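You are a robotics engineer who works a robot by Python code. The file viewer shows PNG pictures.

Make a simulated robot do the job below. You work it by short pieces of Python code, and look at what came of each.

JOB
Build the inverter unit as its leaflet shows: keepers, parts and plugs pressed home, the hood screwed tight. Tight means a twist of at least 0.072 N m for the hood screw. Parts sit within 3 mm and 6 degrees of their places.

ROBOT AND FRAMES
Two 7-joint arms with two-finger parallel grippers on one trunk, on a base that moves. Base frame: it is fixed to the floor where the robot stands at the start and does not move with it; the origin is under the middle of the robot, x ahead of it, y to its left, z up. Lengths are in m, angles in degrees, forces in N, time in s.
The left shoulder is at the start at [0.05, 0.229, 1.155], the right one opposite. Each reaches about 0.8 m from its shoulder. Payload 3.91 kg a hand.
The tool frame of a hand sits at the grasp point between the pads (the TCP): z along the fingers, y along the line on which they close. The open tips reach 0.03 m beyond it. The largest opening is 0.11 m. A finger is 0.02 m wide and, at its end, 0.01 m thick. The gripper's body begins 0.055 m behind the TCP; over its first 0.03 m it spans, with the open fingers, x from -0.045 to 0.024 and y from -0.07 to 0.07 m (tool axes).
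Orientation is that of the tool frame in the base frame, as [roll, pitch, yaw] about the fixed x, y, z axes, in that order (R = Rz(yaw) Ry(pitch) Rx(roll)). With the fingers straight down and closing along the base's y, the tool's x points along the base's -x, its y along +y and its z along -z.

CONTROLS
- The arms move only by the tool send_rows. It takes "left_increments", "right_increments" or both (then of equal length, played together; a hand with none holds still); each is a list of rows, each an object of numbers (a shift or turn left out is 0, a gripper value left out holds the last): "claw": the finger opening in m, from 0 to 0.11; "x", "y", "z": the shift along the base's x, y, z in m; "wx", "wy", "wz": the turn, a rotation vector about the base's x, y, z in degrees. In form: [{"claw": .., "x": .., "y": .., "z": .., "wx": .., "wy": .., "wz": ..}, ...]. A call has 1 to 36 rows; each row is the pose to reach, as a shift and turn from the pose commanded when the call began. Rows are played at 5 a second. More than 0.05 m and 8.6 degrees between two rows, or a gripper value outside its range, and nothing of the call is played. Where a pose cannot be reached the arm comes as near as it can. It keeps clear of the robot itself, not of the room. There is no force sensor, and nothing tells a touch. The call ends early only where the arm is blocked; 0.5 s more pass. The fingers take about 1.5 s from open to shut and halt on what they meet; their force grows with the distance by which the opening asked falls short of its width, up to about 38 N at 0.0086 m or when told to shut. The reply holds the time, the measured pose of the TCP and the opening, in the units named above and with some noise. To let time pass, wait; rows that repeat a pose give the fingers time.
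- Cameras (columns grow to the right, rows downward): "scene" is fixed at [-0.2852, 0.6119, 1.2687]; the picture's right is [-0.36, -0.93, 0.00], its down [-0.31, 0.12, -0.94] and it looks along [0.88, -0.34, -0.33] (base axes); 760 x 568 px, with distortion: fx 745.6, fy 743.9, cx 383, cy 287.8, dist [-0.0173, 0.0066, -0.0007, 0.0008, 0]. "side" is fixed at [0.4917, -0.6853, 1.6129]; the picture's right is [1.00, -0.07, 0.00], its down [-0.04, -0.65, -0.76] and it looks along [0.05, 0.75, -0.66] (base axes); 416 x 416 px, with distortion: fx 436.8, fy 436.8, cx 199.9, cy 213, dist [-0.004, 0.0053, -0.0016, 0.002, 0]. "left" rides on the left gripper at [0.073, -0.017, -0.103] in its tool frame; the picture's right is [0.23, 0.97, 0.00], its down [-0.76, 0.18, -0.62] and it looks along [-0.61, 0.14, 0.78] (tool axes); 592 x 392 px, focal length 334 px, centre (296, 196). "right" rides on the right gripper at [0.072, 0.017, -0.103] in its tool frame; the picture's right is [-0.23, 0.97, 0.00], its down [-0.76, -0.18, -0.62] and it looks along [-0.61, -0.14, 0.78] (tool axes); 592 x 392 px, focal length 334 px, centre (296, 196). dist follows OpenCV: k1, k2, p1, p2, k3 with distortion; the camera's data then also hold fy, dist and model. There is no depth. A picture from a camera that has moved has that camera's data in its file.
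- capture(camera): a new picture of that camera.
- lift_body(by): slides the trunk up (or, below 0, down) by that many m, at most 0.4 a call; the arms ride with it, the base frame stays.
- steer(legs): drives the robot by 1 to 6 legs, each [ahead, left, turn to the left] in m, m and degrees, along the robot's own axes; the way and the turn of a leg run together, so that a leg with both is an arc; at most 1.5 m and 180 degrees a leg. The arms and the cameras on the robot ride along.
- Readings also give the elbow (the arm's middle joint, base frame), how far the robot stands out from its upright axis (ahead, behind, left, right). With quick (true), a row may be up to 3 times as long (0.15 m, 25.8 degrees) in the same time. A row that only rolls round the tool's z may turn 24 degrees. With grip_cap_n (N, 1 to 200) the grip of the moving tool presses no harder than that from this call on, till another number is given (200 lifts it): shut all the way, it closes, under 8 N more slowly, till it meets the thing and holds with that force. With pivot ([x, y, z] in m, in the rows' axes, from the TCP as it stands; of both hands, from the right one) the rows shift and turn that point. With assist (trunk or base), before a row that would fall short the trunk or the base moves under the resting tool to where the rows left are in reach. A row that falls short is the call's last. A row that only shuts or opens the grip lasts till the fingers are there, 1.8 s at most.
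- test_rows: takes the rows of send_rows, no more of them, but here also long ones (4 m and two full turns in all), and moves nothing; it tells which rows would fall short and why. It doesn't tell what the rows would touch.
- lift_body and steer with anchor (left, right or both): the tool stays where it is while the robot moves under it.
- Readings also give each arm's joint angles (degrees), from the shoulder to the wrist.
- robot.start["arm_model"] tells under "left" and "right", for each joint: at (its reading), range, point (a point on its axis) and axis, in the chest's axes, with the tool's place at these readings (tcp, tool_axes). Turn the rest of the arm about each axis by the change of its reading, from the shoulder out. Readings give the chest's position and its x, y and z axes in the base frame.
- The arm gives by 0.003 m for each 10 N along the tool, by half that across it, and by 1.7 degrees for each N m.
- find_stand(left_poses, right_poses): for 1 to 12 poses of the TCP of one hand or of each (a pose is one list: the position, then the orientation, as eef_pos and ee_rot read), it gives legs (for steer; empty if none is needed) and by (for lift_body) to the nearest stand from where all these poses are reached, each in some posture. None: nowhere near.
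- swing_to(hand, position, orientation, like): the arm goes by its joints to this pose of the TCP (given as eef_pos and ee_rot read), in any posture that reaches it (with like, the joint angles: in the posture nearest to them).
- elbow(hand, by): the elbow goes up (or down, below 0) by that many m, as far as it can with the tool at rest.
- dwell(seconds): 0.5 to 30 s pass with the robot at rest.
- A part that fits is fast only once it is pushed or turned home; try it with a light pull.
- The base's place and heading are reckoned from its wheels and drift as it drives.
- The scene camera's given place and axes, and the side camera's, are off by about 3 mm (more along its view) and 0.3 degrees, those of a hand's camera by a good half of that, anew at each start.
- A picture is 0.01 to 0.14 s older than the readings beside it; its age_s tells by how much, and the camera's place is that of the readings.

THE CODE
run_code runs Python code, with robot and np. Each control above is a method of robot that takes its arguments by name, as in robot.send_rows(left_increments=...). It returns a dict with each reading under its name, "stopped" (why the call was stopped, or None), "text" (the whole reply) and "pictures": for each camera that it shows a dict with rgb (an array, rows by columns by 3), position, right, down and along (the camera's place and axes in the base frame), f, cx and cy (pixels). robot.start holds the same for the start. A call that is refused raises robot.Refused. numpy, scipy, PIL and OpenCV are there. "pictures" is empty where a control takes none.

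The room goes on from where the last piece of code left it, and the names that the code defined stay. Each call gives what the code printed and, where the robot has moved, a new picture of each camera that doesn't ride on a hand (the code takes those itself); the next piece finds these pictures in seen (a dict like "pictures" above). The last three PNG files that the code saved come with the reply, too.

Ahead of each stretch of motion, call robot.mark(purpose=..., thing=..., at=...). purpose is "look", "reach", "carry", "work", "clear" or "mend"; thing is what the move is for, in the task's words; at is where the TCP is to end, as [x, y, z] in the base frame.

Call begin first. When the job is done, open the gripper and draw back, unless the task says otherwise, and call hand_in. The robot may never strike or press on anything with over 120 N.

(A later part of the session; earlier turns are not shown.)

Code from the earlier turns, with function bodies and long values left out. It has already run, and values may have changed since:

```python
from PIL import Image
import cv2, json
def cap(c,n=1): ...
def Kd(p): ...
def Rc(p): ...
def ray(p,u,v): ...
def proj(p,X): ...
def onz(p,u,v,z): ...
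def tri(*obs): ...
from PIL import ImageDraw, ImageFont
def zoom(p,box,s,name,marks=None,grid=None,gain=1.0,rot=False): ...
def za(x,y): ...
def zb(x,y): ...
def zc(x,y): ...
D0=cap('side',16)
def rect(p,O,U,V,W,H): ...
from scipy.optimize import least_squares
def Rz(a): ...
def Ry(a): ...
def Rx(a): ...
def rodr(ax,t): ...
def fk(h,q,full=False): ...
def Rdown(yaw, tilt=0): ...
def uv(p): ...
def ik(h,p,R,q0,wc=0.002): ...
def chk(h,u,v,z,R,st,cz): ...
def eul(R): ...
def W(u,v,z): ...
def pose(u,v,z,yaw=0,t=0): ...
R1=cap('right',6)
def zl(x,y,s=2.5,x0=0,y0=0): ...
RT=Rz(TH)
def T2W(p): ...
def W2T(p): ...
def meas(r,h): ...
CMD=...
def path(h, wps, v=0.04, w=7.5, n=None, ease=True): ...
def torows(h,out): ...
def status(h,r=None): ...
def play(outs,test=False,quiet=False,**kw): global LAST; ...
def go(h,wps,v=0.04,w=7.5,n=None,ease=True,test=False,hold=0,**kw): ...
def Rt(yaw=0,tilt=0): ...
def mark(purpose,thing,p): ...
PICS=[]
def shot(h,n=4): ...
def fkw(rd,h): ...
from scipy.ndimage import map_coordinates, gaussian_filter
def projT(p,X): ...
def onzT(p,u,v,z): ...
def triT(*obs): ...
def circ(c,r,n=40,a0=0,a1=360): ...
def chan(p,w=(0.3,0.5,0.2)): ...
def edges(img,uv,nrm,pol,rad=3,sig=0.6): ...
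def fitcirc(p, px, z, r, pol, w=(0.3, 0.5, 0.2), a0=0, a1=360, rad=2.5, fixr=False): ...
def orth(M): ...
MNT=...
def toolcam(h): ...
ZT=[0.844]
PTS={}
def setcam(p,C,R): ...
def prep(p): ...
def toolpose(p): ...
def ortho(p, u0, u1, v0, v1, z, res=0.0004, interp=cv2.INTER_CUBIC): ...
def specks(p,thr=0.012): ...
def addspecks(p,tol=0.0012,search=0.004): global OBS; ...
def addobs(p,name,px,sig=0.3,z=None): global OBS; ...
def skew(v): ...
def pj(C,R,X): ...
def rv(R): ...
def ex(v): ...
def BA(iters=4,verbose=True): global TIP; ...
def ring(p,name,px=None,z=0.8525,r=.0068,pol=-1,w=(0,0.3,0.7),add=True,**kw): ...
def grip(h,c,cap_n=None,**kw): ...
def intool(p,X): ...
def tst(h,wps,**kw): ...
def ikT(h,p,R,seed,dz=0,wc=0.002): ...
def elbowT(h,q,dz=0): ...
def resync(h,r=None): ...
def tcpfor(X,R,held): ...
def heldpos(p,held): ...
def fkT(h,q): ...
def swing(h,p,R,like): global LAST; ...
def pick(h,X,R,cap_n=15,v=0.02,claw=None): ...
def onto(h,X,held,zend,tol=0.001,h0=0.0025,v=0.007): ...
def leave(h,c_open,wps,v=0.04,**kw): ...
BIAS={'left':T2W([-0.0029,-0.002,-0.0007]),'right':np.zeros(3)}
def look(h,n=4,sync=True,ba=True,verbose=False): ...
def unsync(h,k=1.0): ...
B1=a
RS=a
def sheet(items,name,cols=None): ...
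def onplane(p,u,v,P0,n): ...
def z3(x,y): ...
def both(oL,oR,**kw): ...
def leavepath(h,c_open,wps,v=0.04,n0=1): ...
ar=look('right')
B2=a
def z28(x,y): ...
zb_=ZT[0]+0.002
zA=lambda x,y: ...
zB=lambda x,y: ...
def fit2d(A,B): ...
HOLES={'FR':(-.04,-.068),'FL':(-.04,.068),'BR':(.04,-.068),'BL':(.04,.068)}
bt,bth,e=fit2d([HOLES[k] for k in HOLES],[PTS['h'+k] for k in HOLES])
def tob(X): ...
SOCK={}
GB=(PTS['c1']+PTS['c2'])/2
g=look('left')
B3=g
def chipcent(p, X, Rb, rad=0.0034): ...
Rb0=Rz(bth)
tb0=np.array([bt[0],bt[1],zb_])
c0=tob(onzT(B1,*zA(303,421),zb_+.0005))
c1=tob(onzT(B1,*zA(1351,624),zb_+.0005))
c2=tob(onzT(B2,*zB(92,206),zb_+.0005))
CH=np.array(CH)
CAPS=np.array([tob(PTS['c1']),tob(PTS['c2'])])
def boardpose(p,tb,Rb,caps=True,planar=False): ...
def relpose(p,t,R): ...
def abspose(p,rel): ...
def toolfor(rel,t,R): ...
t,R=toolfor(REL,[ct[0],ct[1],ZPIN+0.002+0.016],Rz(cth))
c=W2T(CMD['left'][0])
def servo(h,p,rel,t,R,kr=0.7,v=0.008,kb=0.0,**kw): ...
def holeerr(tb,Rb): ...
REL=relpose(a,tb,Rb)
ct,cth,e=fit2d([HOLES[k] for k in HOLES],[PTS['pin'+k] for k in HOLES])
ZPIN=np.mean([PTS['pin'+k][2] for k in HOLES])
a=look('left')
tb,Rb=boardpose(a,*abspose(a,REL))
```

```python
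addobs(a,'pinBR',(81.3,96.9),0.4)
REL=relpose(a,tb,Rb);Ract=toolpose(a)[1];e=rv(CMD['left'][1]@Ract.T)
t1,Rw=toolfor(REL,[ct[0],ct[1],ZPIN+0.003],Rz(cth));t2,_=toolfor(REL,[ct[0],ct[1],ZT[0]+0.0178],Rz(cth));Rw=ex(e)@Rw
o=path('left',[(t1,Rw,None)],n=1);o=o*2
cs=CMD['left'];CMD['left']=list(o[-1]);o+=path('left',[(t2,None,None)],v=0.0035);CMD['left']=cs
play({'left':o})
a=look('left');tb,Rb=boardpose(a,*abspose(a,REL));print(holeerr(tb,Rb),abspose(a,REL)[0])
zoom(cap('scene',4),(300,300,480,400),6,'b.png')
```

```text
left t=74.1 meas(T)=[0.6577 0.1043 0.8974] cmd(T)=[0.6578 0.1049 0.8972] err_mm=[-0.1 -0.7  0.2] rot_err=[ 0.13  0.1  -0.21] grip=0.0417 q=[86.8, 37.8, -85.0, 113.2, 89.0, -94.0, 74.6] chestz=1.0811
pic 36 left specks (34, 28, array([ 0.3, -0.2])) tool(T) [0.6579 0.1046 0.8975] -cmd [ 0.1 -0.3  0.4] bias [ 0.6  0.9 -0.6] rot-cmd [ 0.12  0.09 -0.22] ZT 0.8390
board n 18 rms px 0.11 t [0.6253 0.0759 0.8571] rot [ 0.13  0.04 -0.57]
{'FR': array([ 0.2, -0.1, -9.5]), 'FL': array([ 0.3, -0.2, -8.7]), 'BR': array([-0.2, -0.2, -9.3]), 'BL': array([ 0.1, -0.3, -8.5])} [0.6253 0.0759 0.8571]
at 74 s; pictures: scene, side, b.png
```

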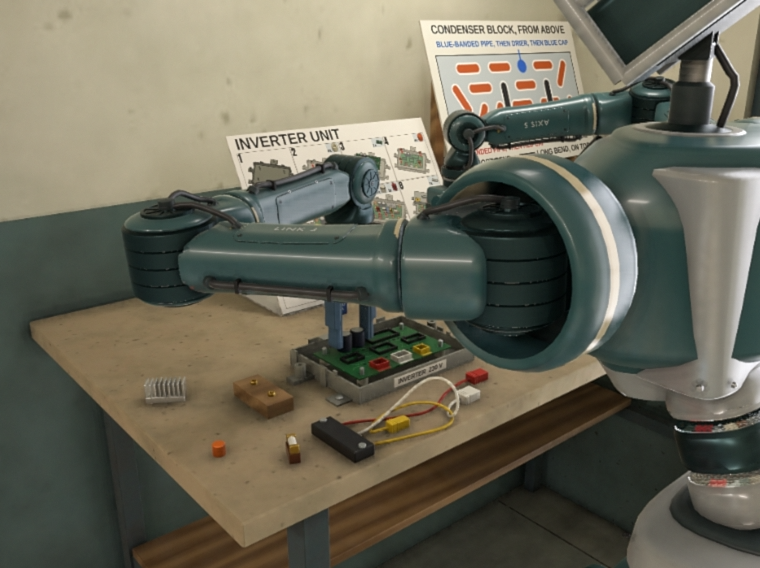

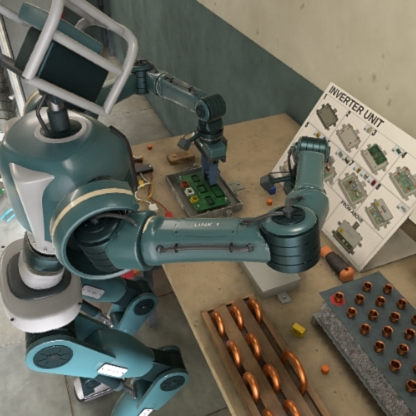

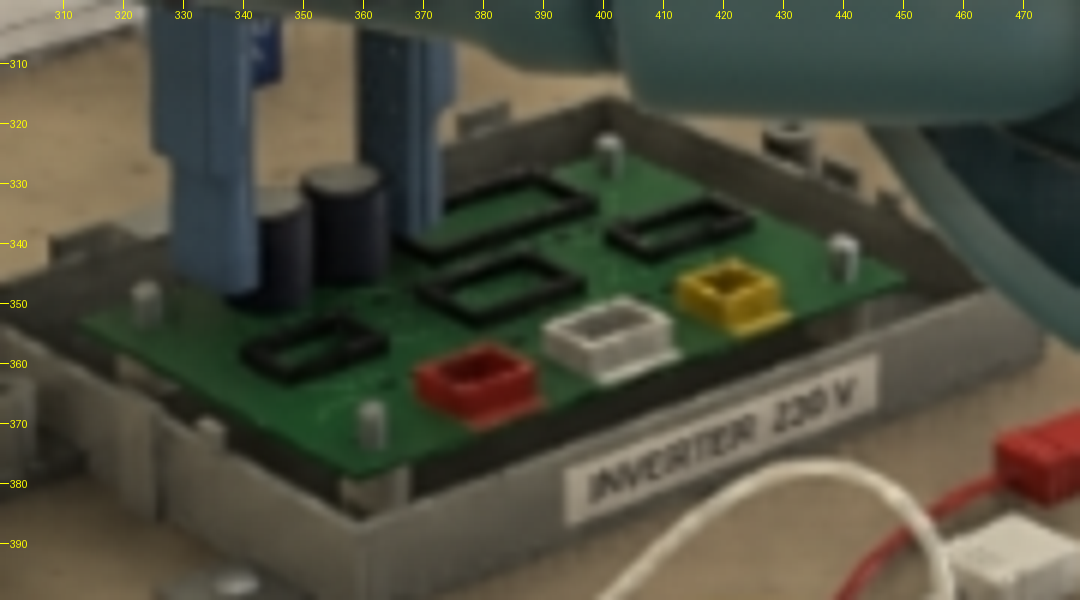

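```python
def keeper(p,px,name=None,a0=-100,a1=100):
    tp,R=toolpose(p);yaw=np.degrees(np.arctan2(*(onzT(p,*px,ZT[0]+.012)-W2T(p['position']))[1::-1]))
    f=fitcirc(p,px,ZT[0]+0.012,0.007,-1,w=(1,-0.7,-0.7),a0=yaw-85,a1=yaw+85,fixr=True);print('keeper',f);return f[1]
kC=keeper(ar,zl(598,211,2))
unsync('left');unsync('right',0.7);c=W2T(CMD['left'][0]);kA=PTS['keepA']
mark('reach','keepers',[kC[0],kC[1],ZT[0]+0.0345])
oL=leavepath('left',0.052,[([c[0],c[1],0.93],None,None),([0.61,0.22,0.95],None,0.035),([kA[0],kA[1],0.915],Rt(0),0.028)])
oR=path('right',[([kC[0],kC[1],ZT[0]+0.0345],Rt(-10),None)],v=0.012)
both(oL,oR)
grip('right',0.0,38)
g=look('right');HR=intool(g,[kC[0],kC[1],ZT[0]]);print(HR);HR[1]=0;a=look('left');aA=a
kA=keeper(a,projT(a,kA)[0])
sheet([(g,(255,100,335,180),6,dict(marks=projT(g,heldpos(g,HR)+[0,0,0.012]),gain=2)),(a,(255,70,335,150),6,dict(marks=projT(a,kA)))],'a.png')
zoom(cap('scene',4),(300,300,480,400),6,'b.png')
```

```text
keeper (array([298.7345, 105.6762]), array([ 0.7517, -0.1983,  0.851 ]), 0.007, 0.17848469479216436)
left t=76.9 meas(T)=[0.56   0.3584 0.9159] cmd(T)=[0.5624 0.359  0.915 ] err_mm=[-2.4 -0.6  0.9] rot_err=[-0.   0.  -0.1] grip=0.0282 q=[84.4, 92.6, -79.2, 129.8, 93.5, -93.8, 36.9] chestz=1.0825
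right t=76.9 meas(T)=[ 0.7522 -0.1974  0.8734] cmd(T)=[ 0.7517 -0.1983  0.8735] err_mm=[ 0.6  0.9 -0.1] rot_err=[ 0.2  -0.03 -0.1 ] grip=0.0277 q=[101.2, 38.3, -109.1, 93.8, -81.8, 77.4, -116.5] chestz=1.0825
right t=77.6 meas(T)=[ 0.7523 -0.1973  0.8734] cmd(T)=[ 0.7517 -0.1983  0.8735] err_mm=[ 0.6  1.  -0.1] rot_err=[ 0.2  -0.03 -0.1 ] grip=0.0128 q=[101.2, 38.3, -109.1, 93.8, -81.8, 77.4, -116.5] chestz=1.0825
pic 37 right specks (54, 41, array([-0.1, -0.2])) tool(T) [ 0.7512 -0.1974  0.873 ] -cmd [-0.5  0.8 -0.4] bias [-0.7  1.3 -0.4] rot-cmd [ 0.08 -0.08 -0.02] ZT 0.8390
[-0.0006 -0.0008  0.034 ]
pic 38 left specks (44, 36, array([0.1, 0.5])) tool(T) [0.5603 0.3586 0.9163] -cmd [-2.  -0.4  1.3] bias [-2.  -0.4  1.3] rot-cmd [ 0.1  -0.04 -0.06] ZT 0.8390
keeper (array([294.7689, 111.7412]), array([0.5625, 0.3589, 0.851 ]), 0.007, 0.16165268455593837)
at 78 s; pictures: scene, side, a.png, b.png
```

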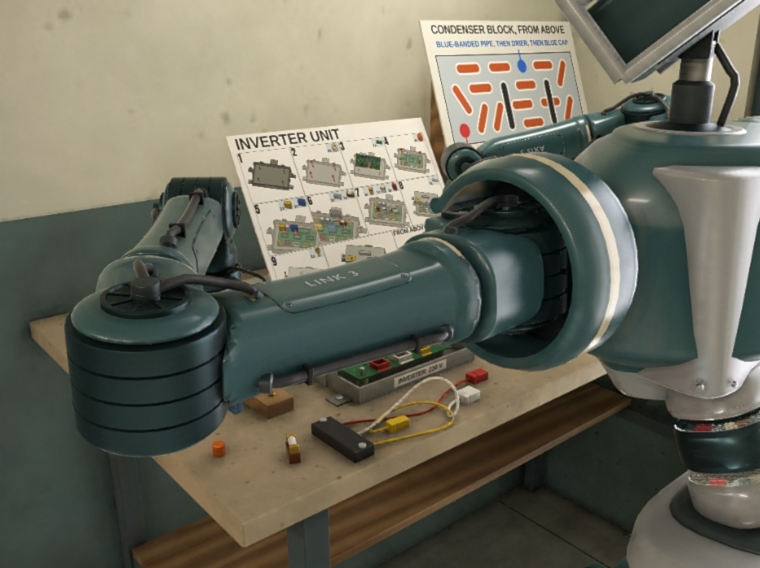

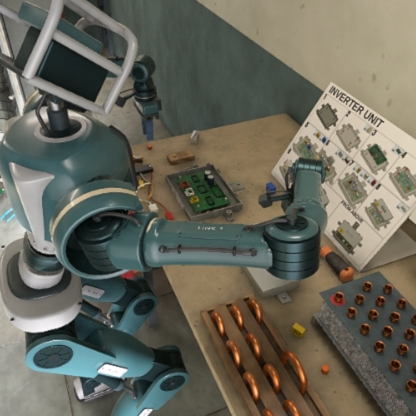

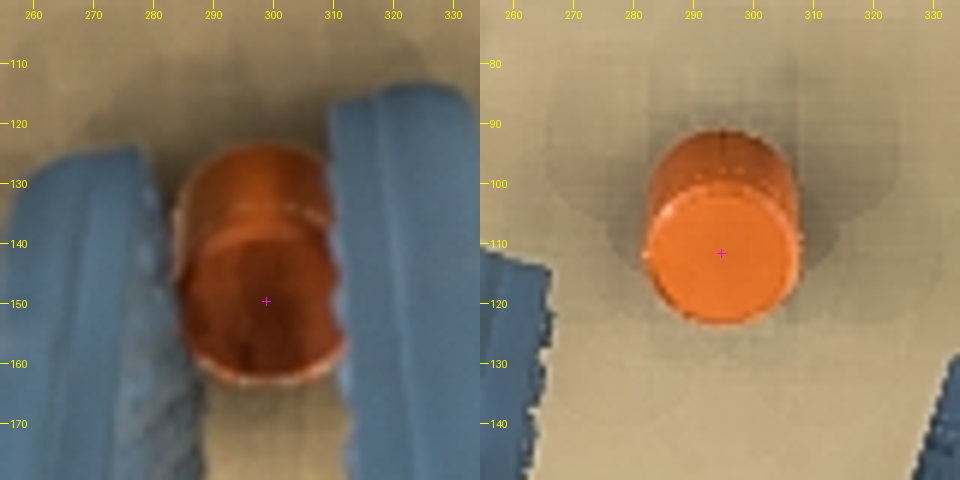

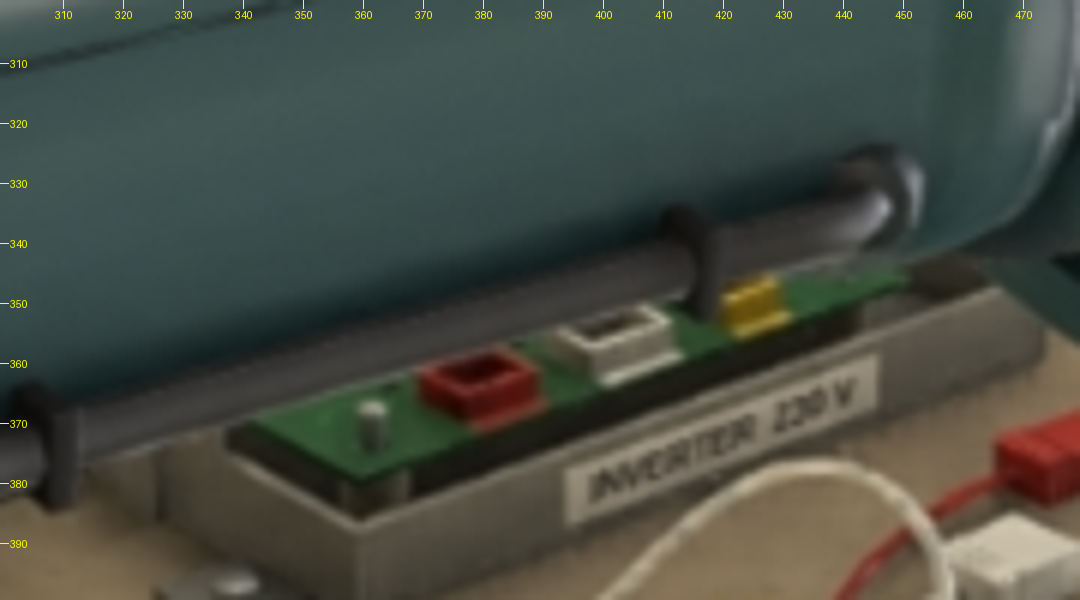

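```python
Rcs=Rz(cth);tcs=np.array([ct[0],ct[1],0])
def toc(X): return Rcs.T@(np.array(X)-tcs)
def frc(X): return tcs+Rcs@np.array(X,float)
def z2(x,y): return zl(x,y,2)
print('BL outer top',[ (toc(X),e) for X,e in [triT((PICS[10],*z2(587,273)),(PICS[2],*zl(318,493)),(PICS[18],*z2(1047,418)),(PICS[16],*z2(286,61)))]])
def orthoc(p,x0,x1,y0,y1,z,res):
    xs=np.arange(x1,x0,-res);ys=np.arange(y1,y0,-res);YY,XX=np.meshgrid(ys,xs)
    X=(np.stack([XX,YY,np.full_like(XX,z)],-1)@Rcs.T+tcs).reshape(-1,3)
    m=projT(p,X).reshape(len(xs),len(ys),2).astype(np.float32)
    im=Image.fromarray(cv2.remap(p['rgb'],m[...,0],m[...,1],cv2.INTER_CUBIC));d=ImageDraw.Draw(im)
    for x in np.arange(np.ceil(x0*100),x1*100): Y=(x1-x/100)/res;d.line([(0,Y),(8,Y)],fill=(255,255,0));d.text((10,Y-5),str(int(x*10)),fill=(255,255,0))
    for y in np.arange(np.ceil(y0*100),y1*100): X_=(y1-y/100)/res;d.line([(X_,0),(X_,8)],fill=(255,255,0));d.text((X_-8,10),str(int(y*10)),fill=(255,255,0))
    return im
orthoc(PICS[13],-0.08,0.08,-0.11,0.14,0.863,0.0002).save('a.png');orthoc(PICS[18],0,0.08,-0.14,0.12,0.863,0.0002).save('b.png')
```

```text
BL outer top [(array([0.0747, 0.0999, 0.8591]), [0.6, 0.3, 0.6, 0.5])]
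at 78 s; pictures: a.png, b.png
```

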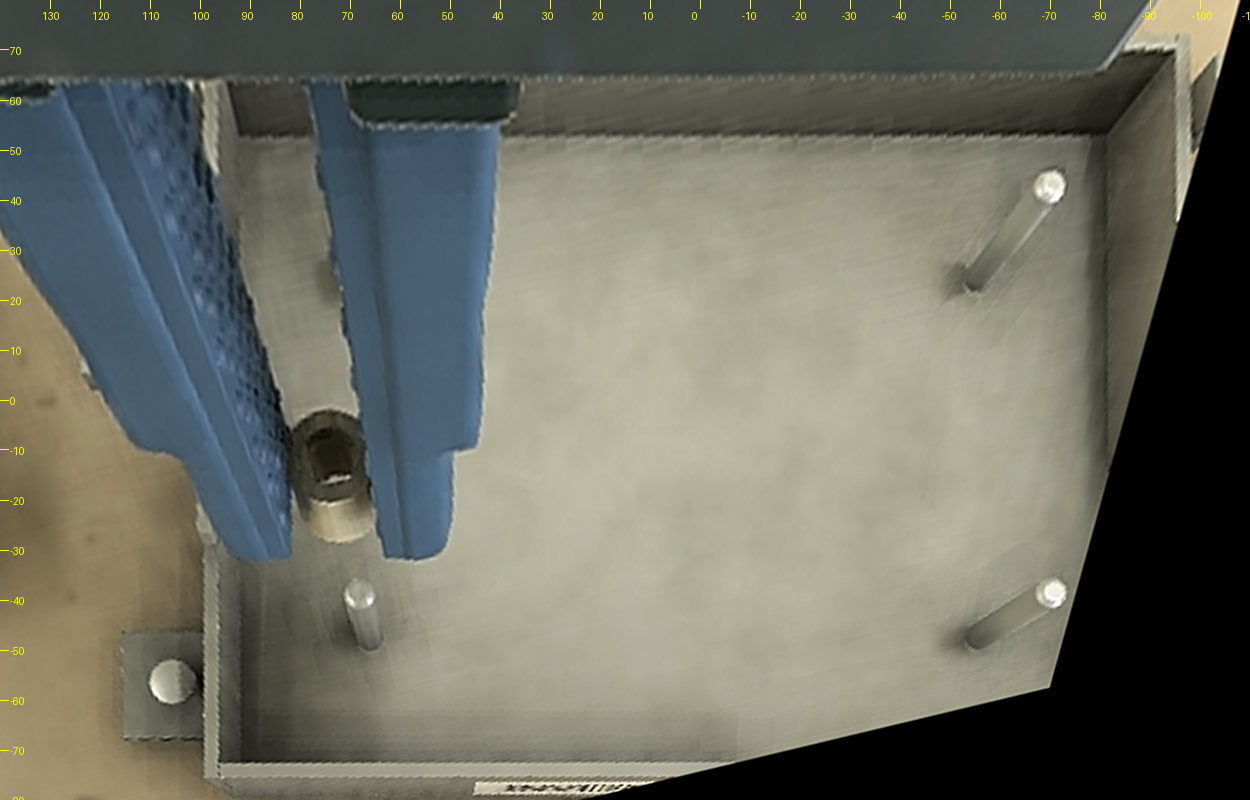

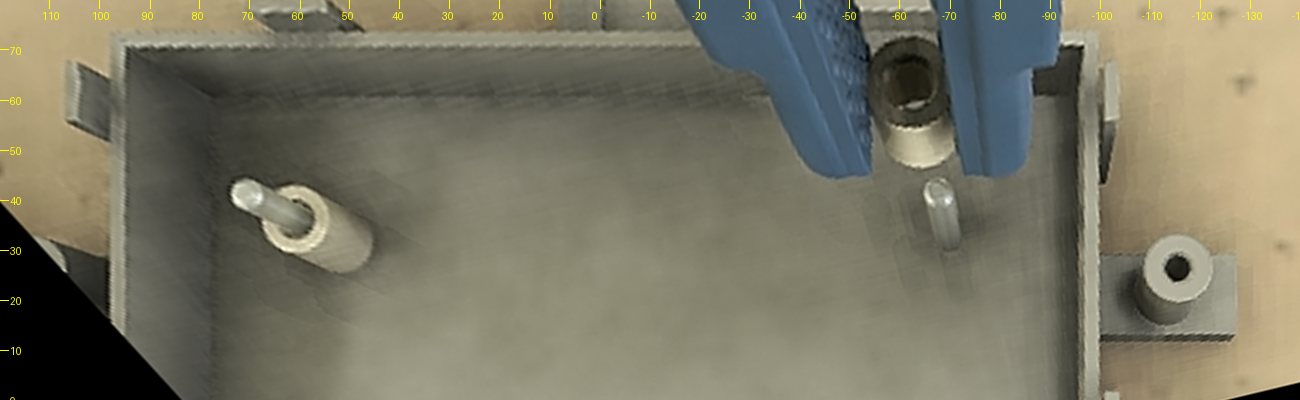

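```python
pin=PTS['pinBR'].copy();pin[2]=ZPIN
Rp=Rt(-90);t=tcpfor(pin+[0,0,0.024],Rp,HR);unsync('right');unsync('left',0.7);c=W2T(CMD['right'][0])
mark('carry','keeper onto the back right pin',[t[0],t[1],0.89])
oR=path('right',[([c[0],c[1],0.905],None,None),([0.71,-0.10,0.935],Rt(-45),None),(t,Rp,None)],v=0.035)
oL=path('left',[([kA[0],kA[1],ZT[0]+0.0345],Rt(0),None)],v=0.008)
r=robot.test_rows(right_increments=torows('right',oR));print(r['text']);assert 'every row' in r['text']
both(oL,oR)
grip('left',0.0,38)
g=look('left');HL=intool(g,[kA[0],kA[1],ZT[0]]);print(HL);HL[1]=-0.0002
a=look('right')
zoom(a,(0,0,592,300),2,'a.png',gain=1.3)
sheet([(a,(255,80,335,170),7,dict(marks=np.r_[projT(a,pin),projT(a,heldpos(a,HR)+[0,0,0.012])],gain=1.6)),(g,(255,100,335,180),7,dict(marks=projT(g,heldpos(g,HL)+[0,0,0.012]),gain=1.3))],'b.png')
```

```text
every row is in reach
left t=80.8 meas(T)=[0.5621 0.3591 0.8726] cmd(T)=[0.5625 0.3589 0.8735] err_mm=[-0.4  0.2 -0.9] rot_err=[ 0.1 -0.  -0.1] grip=0.0282 q=[79.3, 92.3, -83.3, 129.5, 87.7, -86.7, 36.9] chestz=1.0797
right t=80.8 meas(T)=[0.6653 0.0088 0.9239] cmd(T)=[0.6648 0.0083 0.924 ] err_mm=[ 0.5  0.5 -0.1] rot_err=[ 0.1 -0.3 -0. ] grip=0.0127 q=[111.2, 9.3, -107.9, 95.7, -70.2, 74.5, -9.2] chestz=1.0797
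left t=81.5 meas(T)=[0.5621 0.3591 0.8726] cmd(T)=[0.5625 0.3589 0.8735] err_mm=[-0.4  0.2 -0.9] rot_err=[ 0.1 -0.  -0.1] grip=0.0125 q=[79.3, 92.3, -83.3, 129.5, 87.7, -86.7, 36.9] chestz=1.0797
pic 39 left specks (18, 16, array([ 1.2, -0.3])) tool(T) [0.5622 0.3591 0.873 ] -cmd [-0.3  0.2 -0.5] bias [-0.9  0.1 -0.1] rot-cmd [ 0.1  -0.06 -0.07] ZT 0.8390
[-0.0003 -0.0003  0.0341]
pic 40 right specks (45, 32, array([-0.4,  0.4])) tool(T) [0.665  0.0091 0.923 ] -cmd [ 0.2  0.8 -1. ] bias [ 0.2  0.8 -1. ] rot-cmd [ 0.03 -0.26  0.17] ZT 0.8390
at 82 s; pictures: scene, side, a.png, b.png
```

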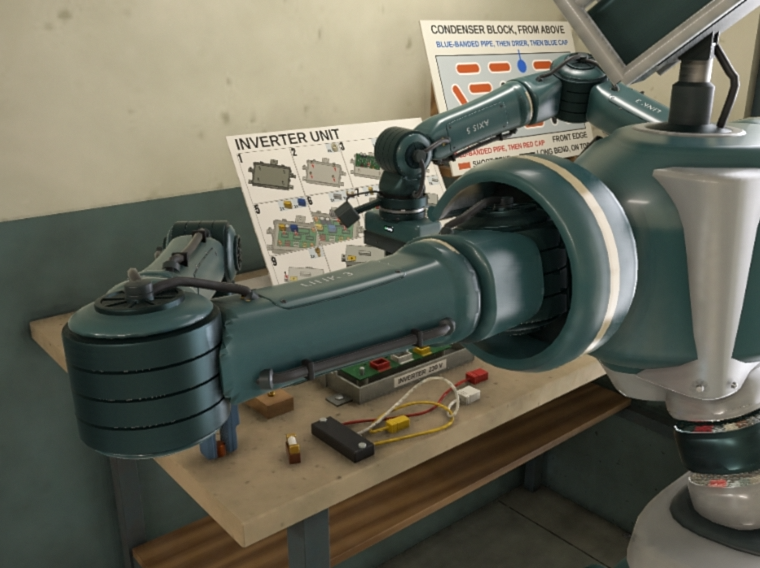

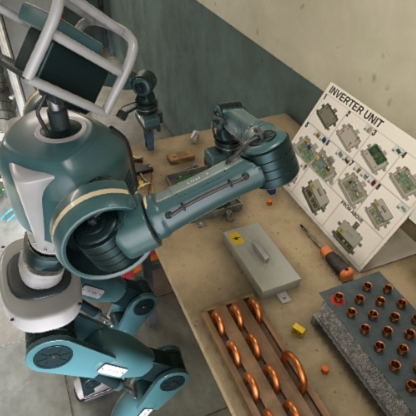

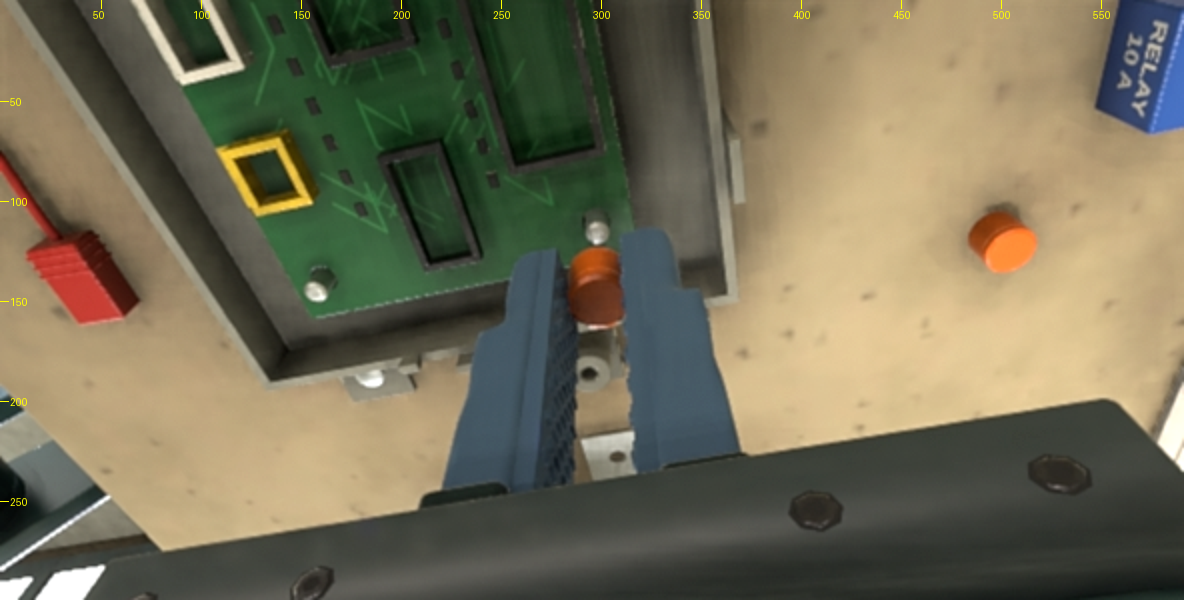

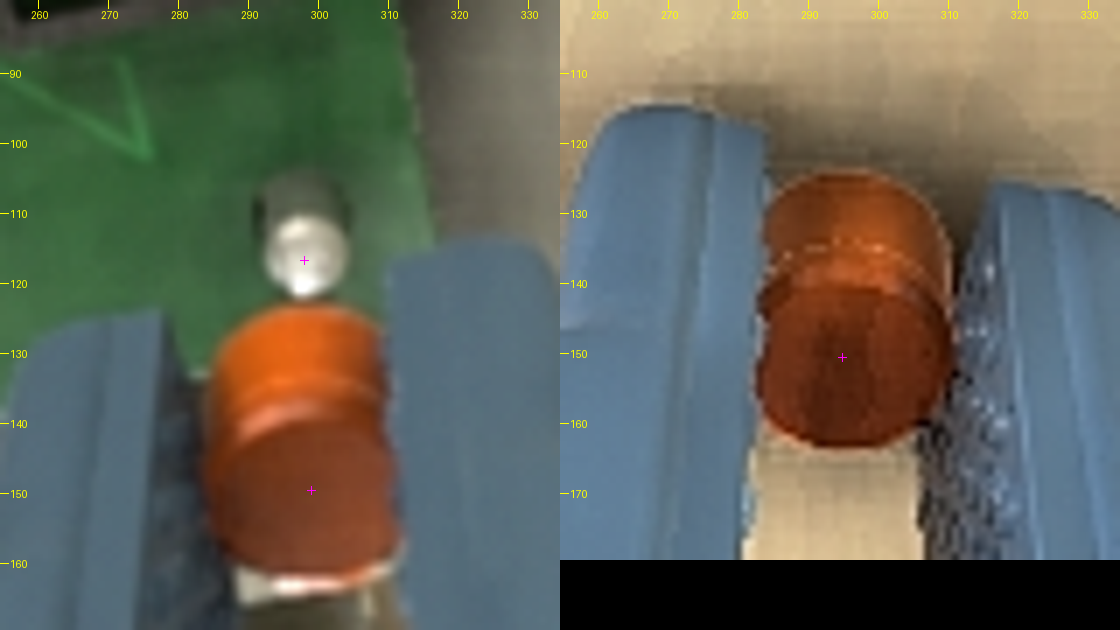

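```python
addobs(a,'pinBR',(298.2,116.4));addobs(a,'pinFR',z2(316,292),0.5)
CH=np.r_[CH,np.c_[np.full(12,-0.0206),CH[:,1],CH[:,2]]]
TB,RB=boardpose(a,np.array([ct[0],ct[1],0.856]),Rz(cth),caps=False)
print('bottom edge px',projT(a,heldpos(a,HR)+[0,0.007,0]))
ZB=TB[2]
unsync('right',0.5)
a=onto('right',pin,HR,0.856,v=0.004)
zoom(a,(255,100,335,180),6,'b.png',marks=projT(a,heldpos(a,HR)+[0,0,0.012]),gain=1.6)
```

```text
board n 8 rms px 0.11 t [0.625  0.0757 0.8571] rot [ 0.61  0.43 -0.64]
bottom edge px [[295.2777 122.9792]]
pic 41 right specks (27, 27, array([0.3, 0.2])) tool(T) [0.6663 0.0078 0.903 ] -cmd [ 1.7 -0.5  0.5] bias [ 1.8 -0.1 -0. ] rot-cmd [ 0.03 -0.24  0.16] ZT 0.8390
off mm [ 1.67 -0.46  2.98]
pic 42 right specks (30, 28, array([-1. , -0.2])) tool(T) [0.6644 0.0085 0.9018] -cmd [-0.3  0.3  0.3] bias [1.5 0.2 0.3] rot-cmd [ 0.07 -0.23  0.2 ] ZT 0.8389
off mm [-0.27  0.28  1.79]
right t=84.2 meas(T)=[0.6643 0.0082 0.8938] cmd(T)=[0.6646 0.0082 0.89  ] err_mm=[-0.4 -0.   3.8] rot_err=[ 0.1 -0.3  0.2] grip=0.0127 q=[108.3, 8.9, -110.1, 96.4, -73.4, 71.5, -8.2] chestz=1.0798
pic 43 right specks (24, 24, array([ 0.4, -0.5])) tool(T) [0.6648 0.0082 0.8926] -cmd [ 0.1 -0.   2.6] bias [1.7 0.2 2.9] rot-cmd [ 0.1  -0.36  0.17] ZT 0.8390
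end off mm [0.21 0.02 2.62]
at 84 s; pictures: scene, side, b.png
```

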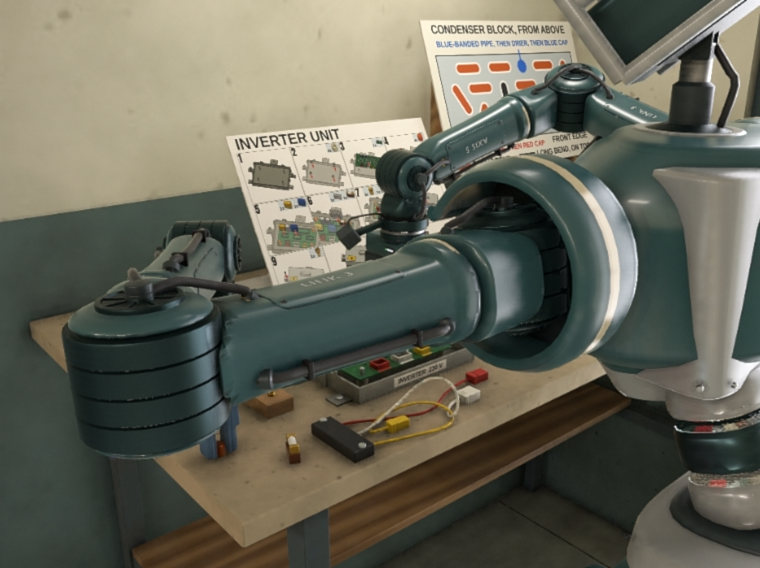

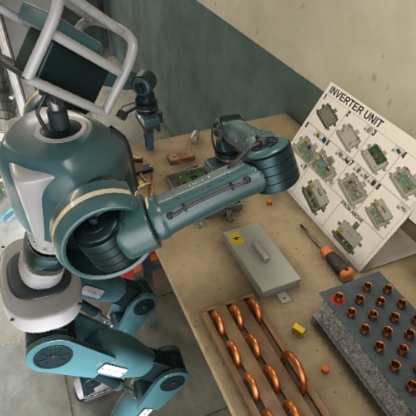

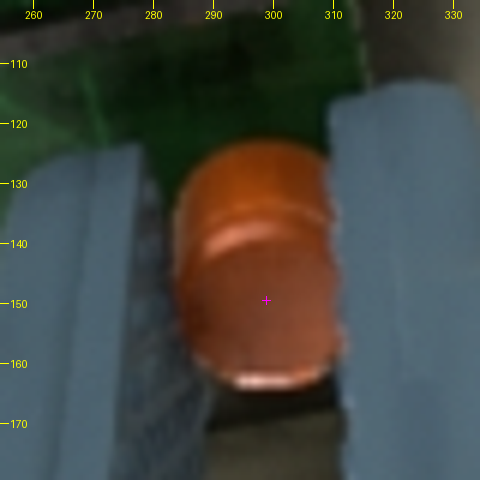

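```python
def nudge(h,d,n=3,hold=0,claw=None,**kw):
    return go(h,[(W2T(CMD[h][0])+np.array(d),None,claw)],n=n,ease=False,hold=hold,**kw)
def truez(h): return W2T(CMD[h][0]-BIAS[h])[2]
mark('work','press the keeper home',[pin[0],pin[1],0.89])
nudge('right',[0,0,-0.0078],n=4)
a=look('right');print('keeper bottom z',heldpos(a,HR),'true cmd z',truez('right'))
zoom(a,(255,100,335,180),6,'b.png',marks=projT(a,heldpos(a,HR)+[0,0,0.012]),gain=1.6)
```

```text
right t=85.5 meas(T)=[0.6645 0.0084 0.892 ] cmd(T)=[0.6648 0.0082 0.8848] err_mm=[-0.2  0.2  7.2] rot_err=[ 0.2 -0.7  0.2] grip=0.0127 q=[108.1, 8.8, -110.2, 96.4, -73.9, 71.3, -7.9] chestz=1.0793
pic 44 right specks (23, 23, array([-0.3, -0. ])) tool(T) [0.6646 0.0088 0.8917] -cmd [-0.2  0.6  6.9] bias [1.5 0.8 9.8] rot-cmd [ 0.15 -0.72  0.16] ZT 0.8389
keeper bottom z [0.665  0.0083 0.8577] true cmd z 0.8819615136706633
at 85 s; pictures: scene, side, b.png
```

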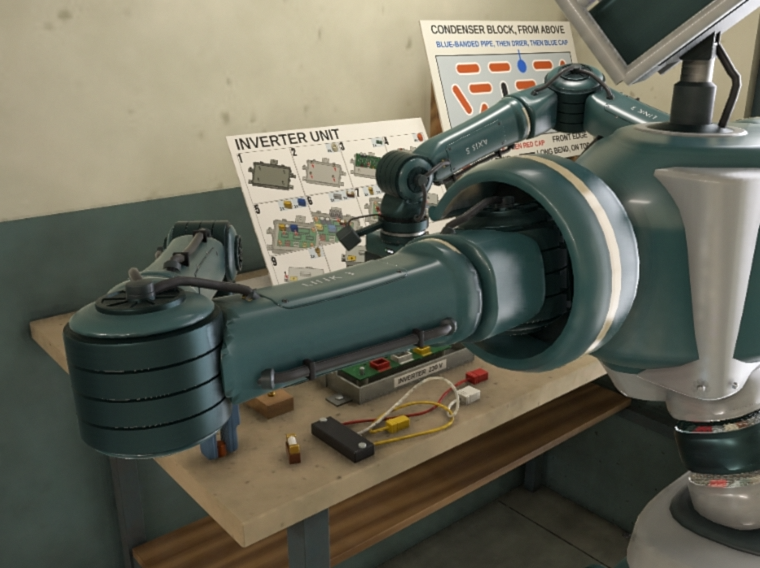

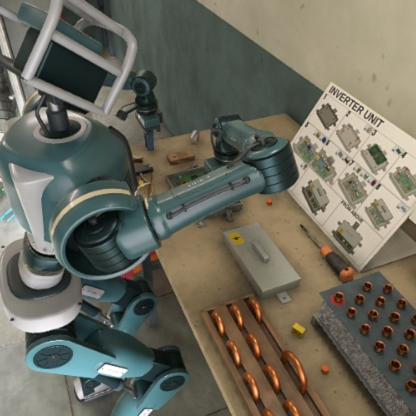

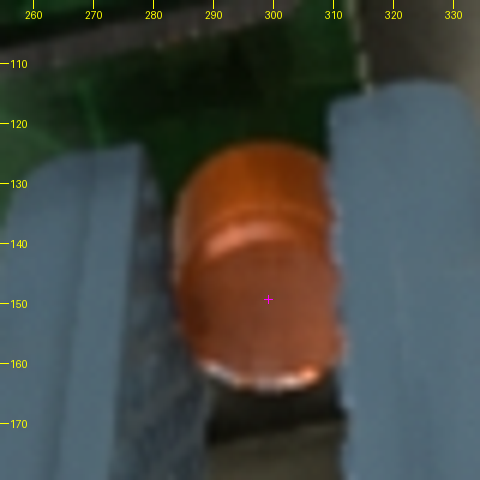

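```python
for i in(40,41,42,43,44):
    p=PICS[i];tb,Rb=boardpose(p,np.array([ct[0],ct[1],0.856]),Rz(cth),caps=False,planar=True);print(i,'gap',(heldpos(p,HR)[2]-tb[2])*1000,p['meas'][0][2])
zoom(a,(120,20,420,220),4,'a.png',gain=1.6)
Dx=cap('side',8);zoom(Dx,(190,170,250,230),12,'b.png')
```

```text
board n 9 rms px 0.25 t [0.6246 0.0756 0.856 ] rot [-0.    0.   -0.48]
40 gap 33.12708955329102 0.9237
board n 11 rms px 0.3 t [0.6246 0.0756 0.856 ] rot [-0.    0.   -0.51]
41 gap 13.017431248650402 0.9029
board n 11 rms px 0.3 t [0.6247 0.0756 0.856 ] rot [-0.    0.   -0.61]
42 gap 11.819842599208098 0.9014
board n 11 rms px 0.3 t [0.6249 0.0756 0.856 ] rot [-0.    0.   -0.63]
43 gap 2.6004424223643463 0.8938
board n 11 rms px 0.31 t [0.6246 0.0755 0.856 ] rot [-0.    0.   -0.56]
44 gap 1.6734831727933663 0.892
at 85 s; pictures: a.png, b.png
```

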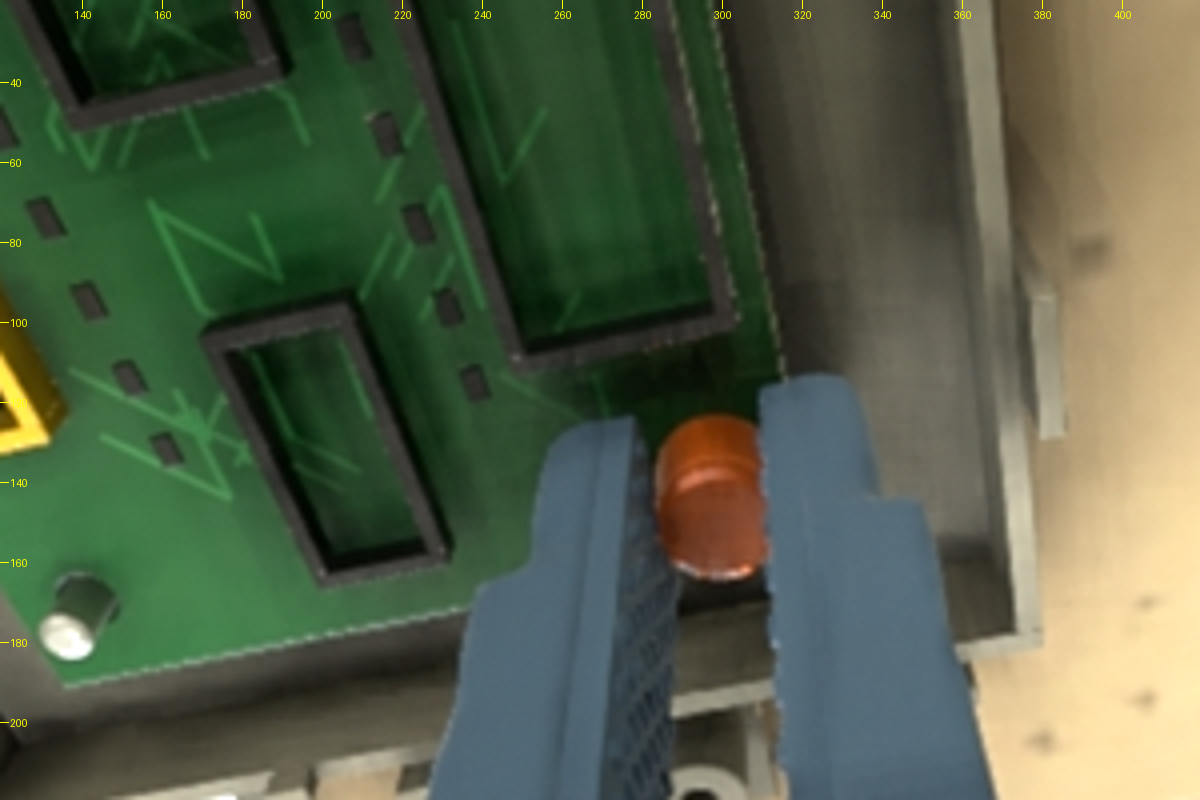

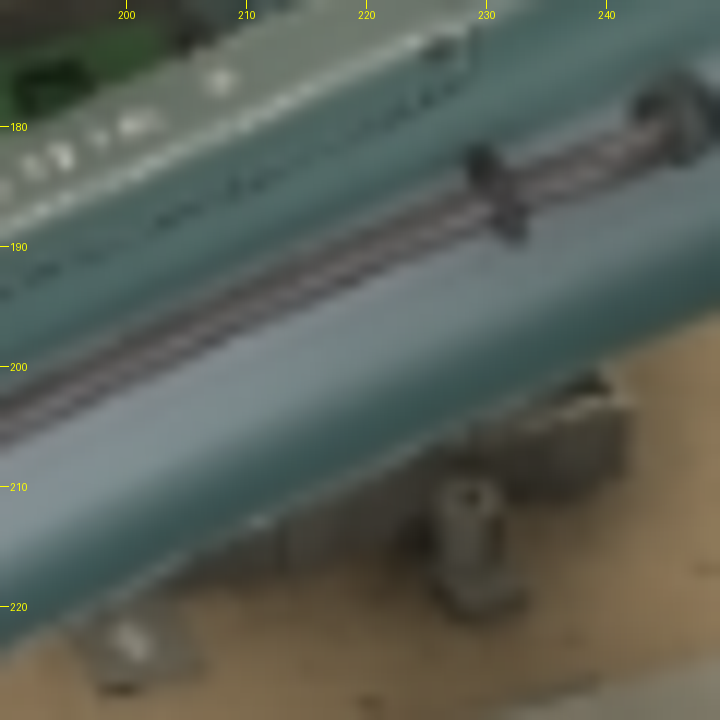

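```python
def boardflat(p,tb,Rb,quiet=False):
    for it in range(2):
        Xs=[];us=[]
        for Xb in CH:
            px=chipcent(p,tb+Rb@Xb,Rb)
            if px is not None: Xs.append(Xb);us.append(px)
        Xs=np.array(Xs);us=np.array(us)
        s=least_squares(lambda x:(projT(p,tb+x[:3]+Xs@(Rz(x[3])@Rb).T)-us).ravel(),np.zeros(4),loss='soft_l1',f_scale=0.4,x_scale=[1e-3]*3+[0.5]);tb=tb+s.x[:3];Rb=Rz(s.x[3])@Rb
    if not quiet: print('board n',len(Xs),'rms',np.sqrt(np.mean(s.fun**2)).round(2),tb,np.degrees(rv(Rb))[2].round(2))
    return tb,Rb
for i in(36,40,41,42,43,44):
    p=PICS[i];tb,Rb=boardflat(p,np.array([ct[0],ct[1],0.856]),Rz(cth));print(i,'gap',(heldpos(p,HR)[2]-tb[2])*1000)
Sx=cap('scene',12)
print(projT(Sx,frc([-0.05,0.08,0.856]))-projT(Sx,frc([-0.05,0.08,0.857])))
```

```text
board n 14 rms 0.11 [0.6254 0.076  0.8571] -0.6
36 gap 6.427184328306135
board n 8 rms 0.14 [0.625  0.0759 0.8572] -0.41
40 gap 31.95598654457854
board n 11 rms 0.18 [0.625  0.0758 0.8571] -0.46
41 gap 11.979660153992654
board n 11 rms 0.19 [0.6251 0.0758 0.8571] -0.54
42 gap 10.762122387685814
board n 11 rms 0.16 [0.6252 0.0758 0.857 ] -0.58
43 gap 1.6528403320548168
board n 11 rms 0.15 [0.625  0.0758 0.8571] -0.5
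44 gap 0.6473820221658544
[[0.0076 0.7317]]
at 85 s; pictures: none, as the robot has not moved
```

```python
def pull(h,zseat,d=0.0025):
    nudge(h,[0,0,zseat+d-truez(h)],n=3)
    a=look(h);print('rose mm',round((toolpose(a)[0][2]-zseat)*1000,2),'of',d*1000);return a
zs=toolpose(a)[0][2]
mark('work','light pull on the keeper',[pin[0],pin[1],zs+0.0025])
a=pull('right',zs)
zoom(a,(255,100,335,180),6,'b.png',marks=projT(a,heldpos(a,HR)+[0,0,0.012]),gain=1.6)
```

```text
right t=86.2 meas(T)=[0.6646 0.0084 0.892 ] cmd(T)=[0.6646 0.0088 0.904 ] err_mm=[  0.   -0.4 -12. ] rot_err=[ 0.3 -0.6  0.3] grip=0.0127 q=[108.3, 9.0, -110.0, 96.7, -73.7, 71.4, -7.9] chestz=1.0796
pic 45 right specks (23, 23, array([0.5, 0.2])) tool(T) [0.6646 0.0087 0.8917] -cmd [  0.   -0.1 -12.3] bias [ 1.5  0.7 -2.5] rot-cmd [ 0.27 -0.54  0.23] ZT 0.8390
rose mm 0.0 of 2.5
at 86 s; pictures: scene, side, b.png
```

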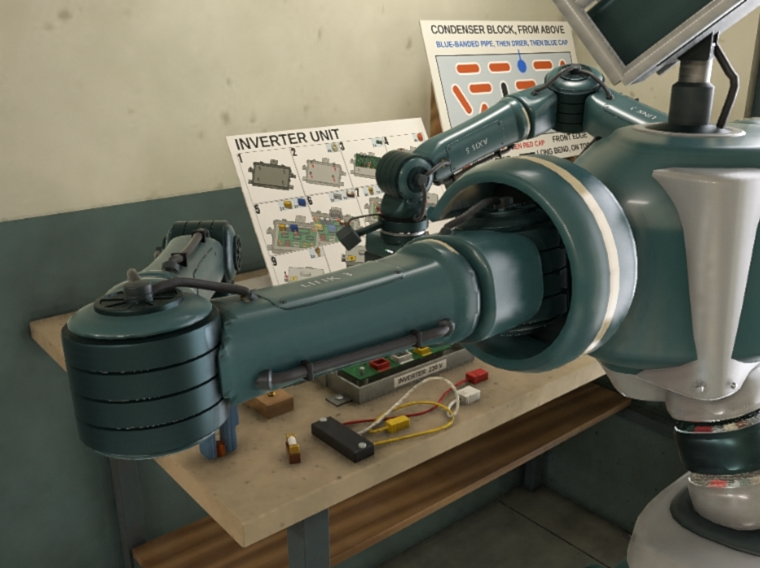

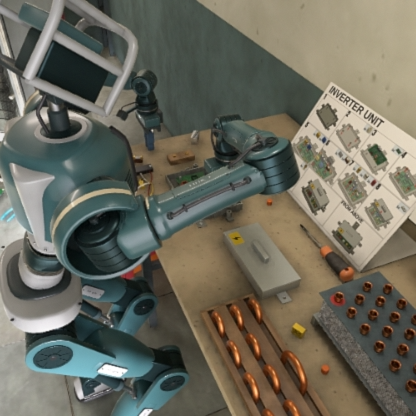

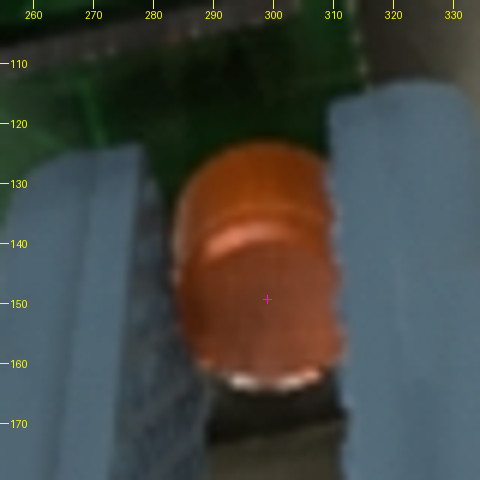

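```python
mark('clear','keeper',[pin[0],pin[1],0.92])
grip('right',0.021)
a=look('right');kk=keeper
zoom(a,(255,100,335,180),6,'b.png',marks=projT(a,np.array([pin[0],pin[1],0.8577+0.012])),gain=1.6)
```

```text
right t=86.8 meas(T)=[0.6628 0.0069 0.8934] cmd(T)=[0.6646 0.0087 0.8917] err_mm=[-1.9 -1.8  1.7] rot_err=[0.2 0.1 0.2] grip=0.0205 q=[108.2, 9.2, -109.7, 96.4, -73.0, 71.9, -8.5] chestz=1.08
pic 46 right specks (27, 24, array([0.4, 0. ])) tool(T) [0.6635 0.0074 0.8941] -cmd [-1.2 -1.3  2.3] bias [ 0.3 -0.6 -0.2] rot-cmd [0.22 0.12 0.23] ZT 0.8390
at 87 s; pictures: scene, side, b.png
```

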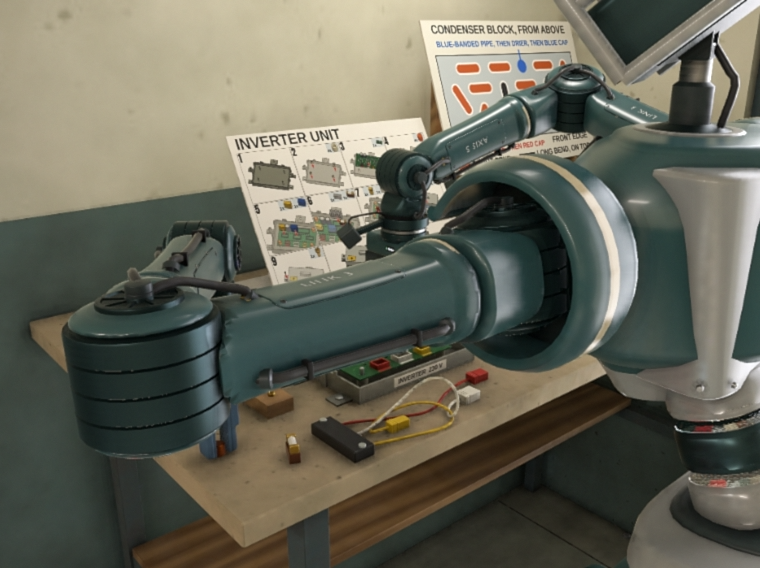

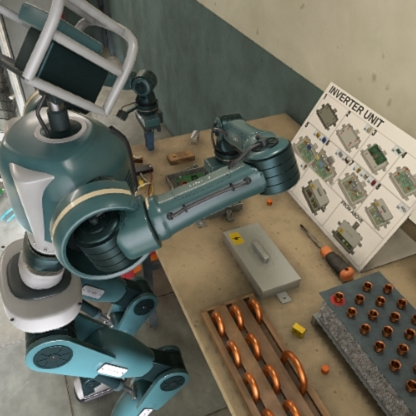

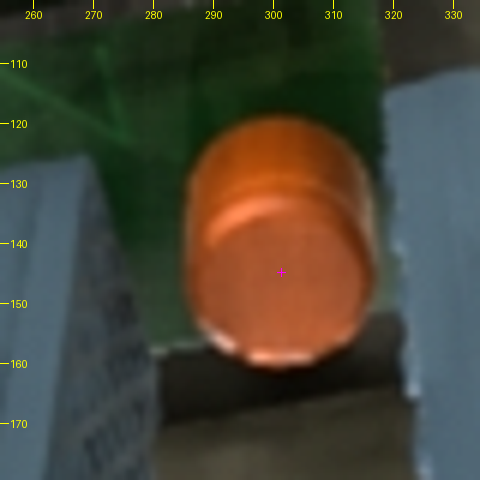

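```python
Sx=cap('scene',10);tp,R=toolpose(a)
off=np.array([0.0,0.005,0.004])
pts=[tp+W2T(R@x)+off for x in[MNT['right'][0],np.array([0.024,0.07,-0.055]),np.array([0.024,-0.07,-0.055]),np.array([-0.045,-0.07,-0.055]),np.array([0,0,-0.19])]]
zoom(Sx,(320,140,450,270),8,'a.png',marks=projT(Sx,np.array(pts)),gain=1.3)
print(np.linalg.norm(T2W(pts[0])-Sx['position']))
print('plate FL',triT((RS,*zl(578,163,2.2)),(R1,*zl(575,449))))
for px in[(578,163),(300,330),(10,512)]: print(onzT(RS,*zl(*px,2.2),0.937))
kD=keeper(RS,zl(338,134,2.2));print(keeper(R1,zl(372,316)))
print('long bend top',triT((R1,*zl(305,207)),(D0,*zc(795,1172))),'short',triT((R1,*zl(662,110)),(D0,*zc(628,945))))
zoom(R1,(190,80,250,135),12,'b.png',gain=1.3)
```

```text
0.9882572937377403
plate FL (array([ 0.6698, -0.4058,  0.9314]), [0.7, 0.7])
[ 0.6684 -0.4051  0.937 ]
[ 0.6661 -0.5215  0.937 ]
[ 0.6654 -0.6961  0.937 ]
keeper (array([152.2818,  60.9468]), array([ 0.6284, -0.5053,  0.851 ]), 0.007, 0.17749717467139267)
keeper (array([147.4601, 126.2284]), array([ 0.6282, -0.5053,  0.851 ]), 0.007, 0.2850911712275455)
[ 0.6282 -0.5053  0.851 ]
long bend top (array([ 0.5689, -0.4879,  0.8845]), [2.2, 2.2]) short (array([ 0.565 , -0.3419,  0.8779]), [0.0, 0.0])
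at 87 s; pictures: a.png, b.png
```

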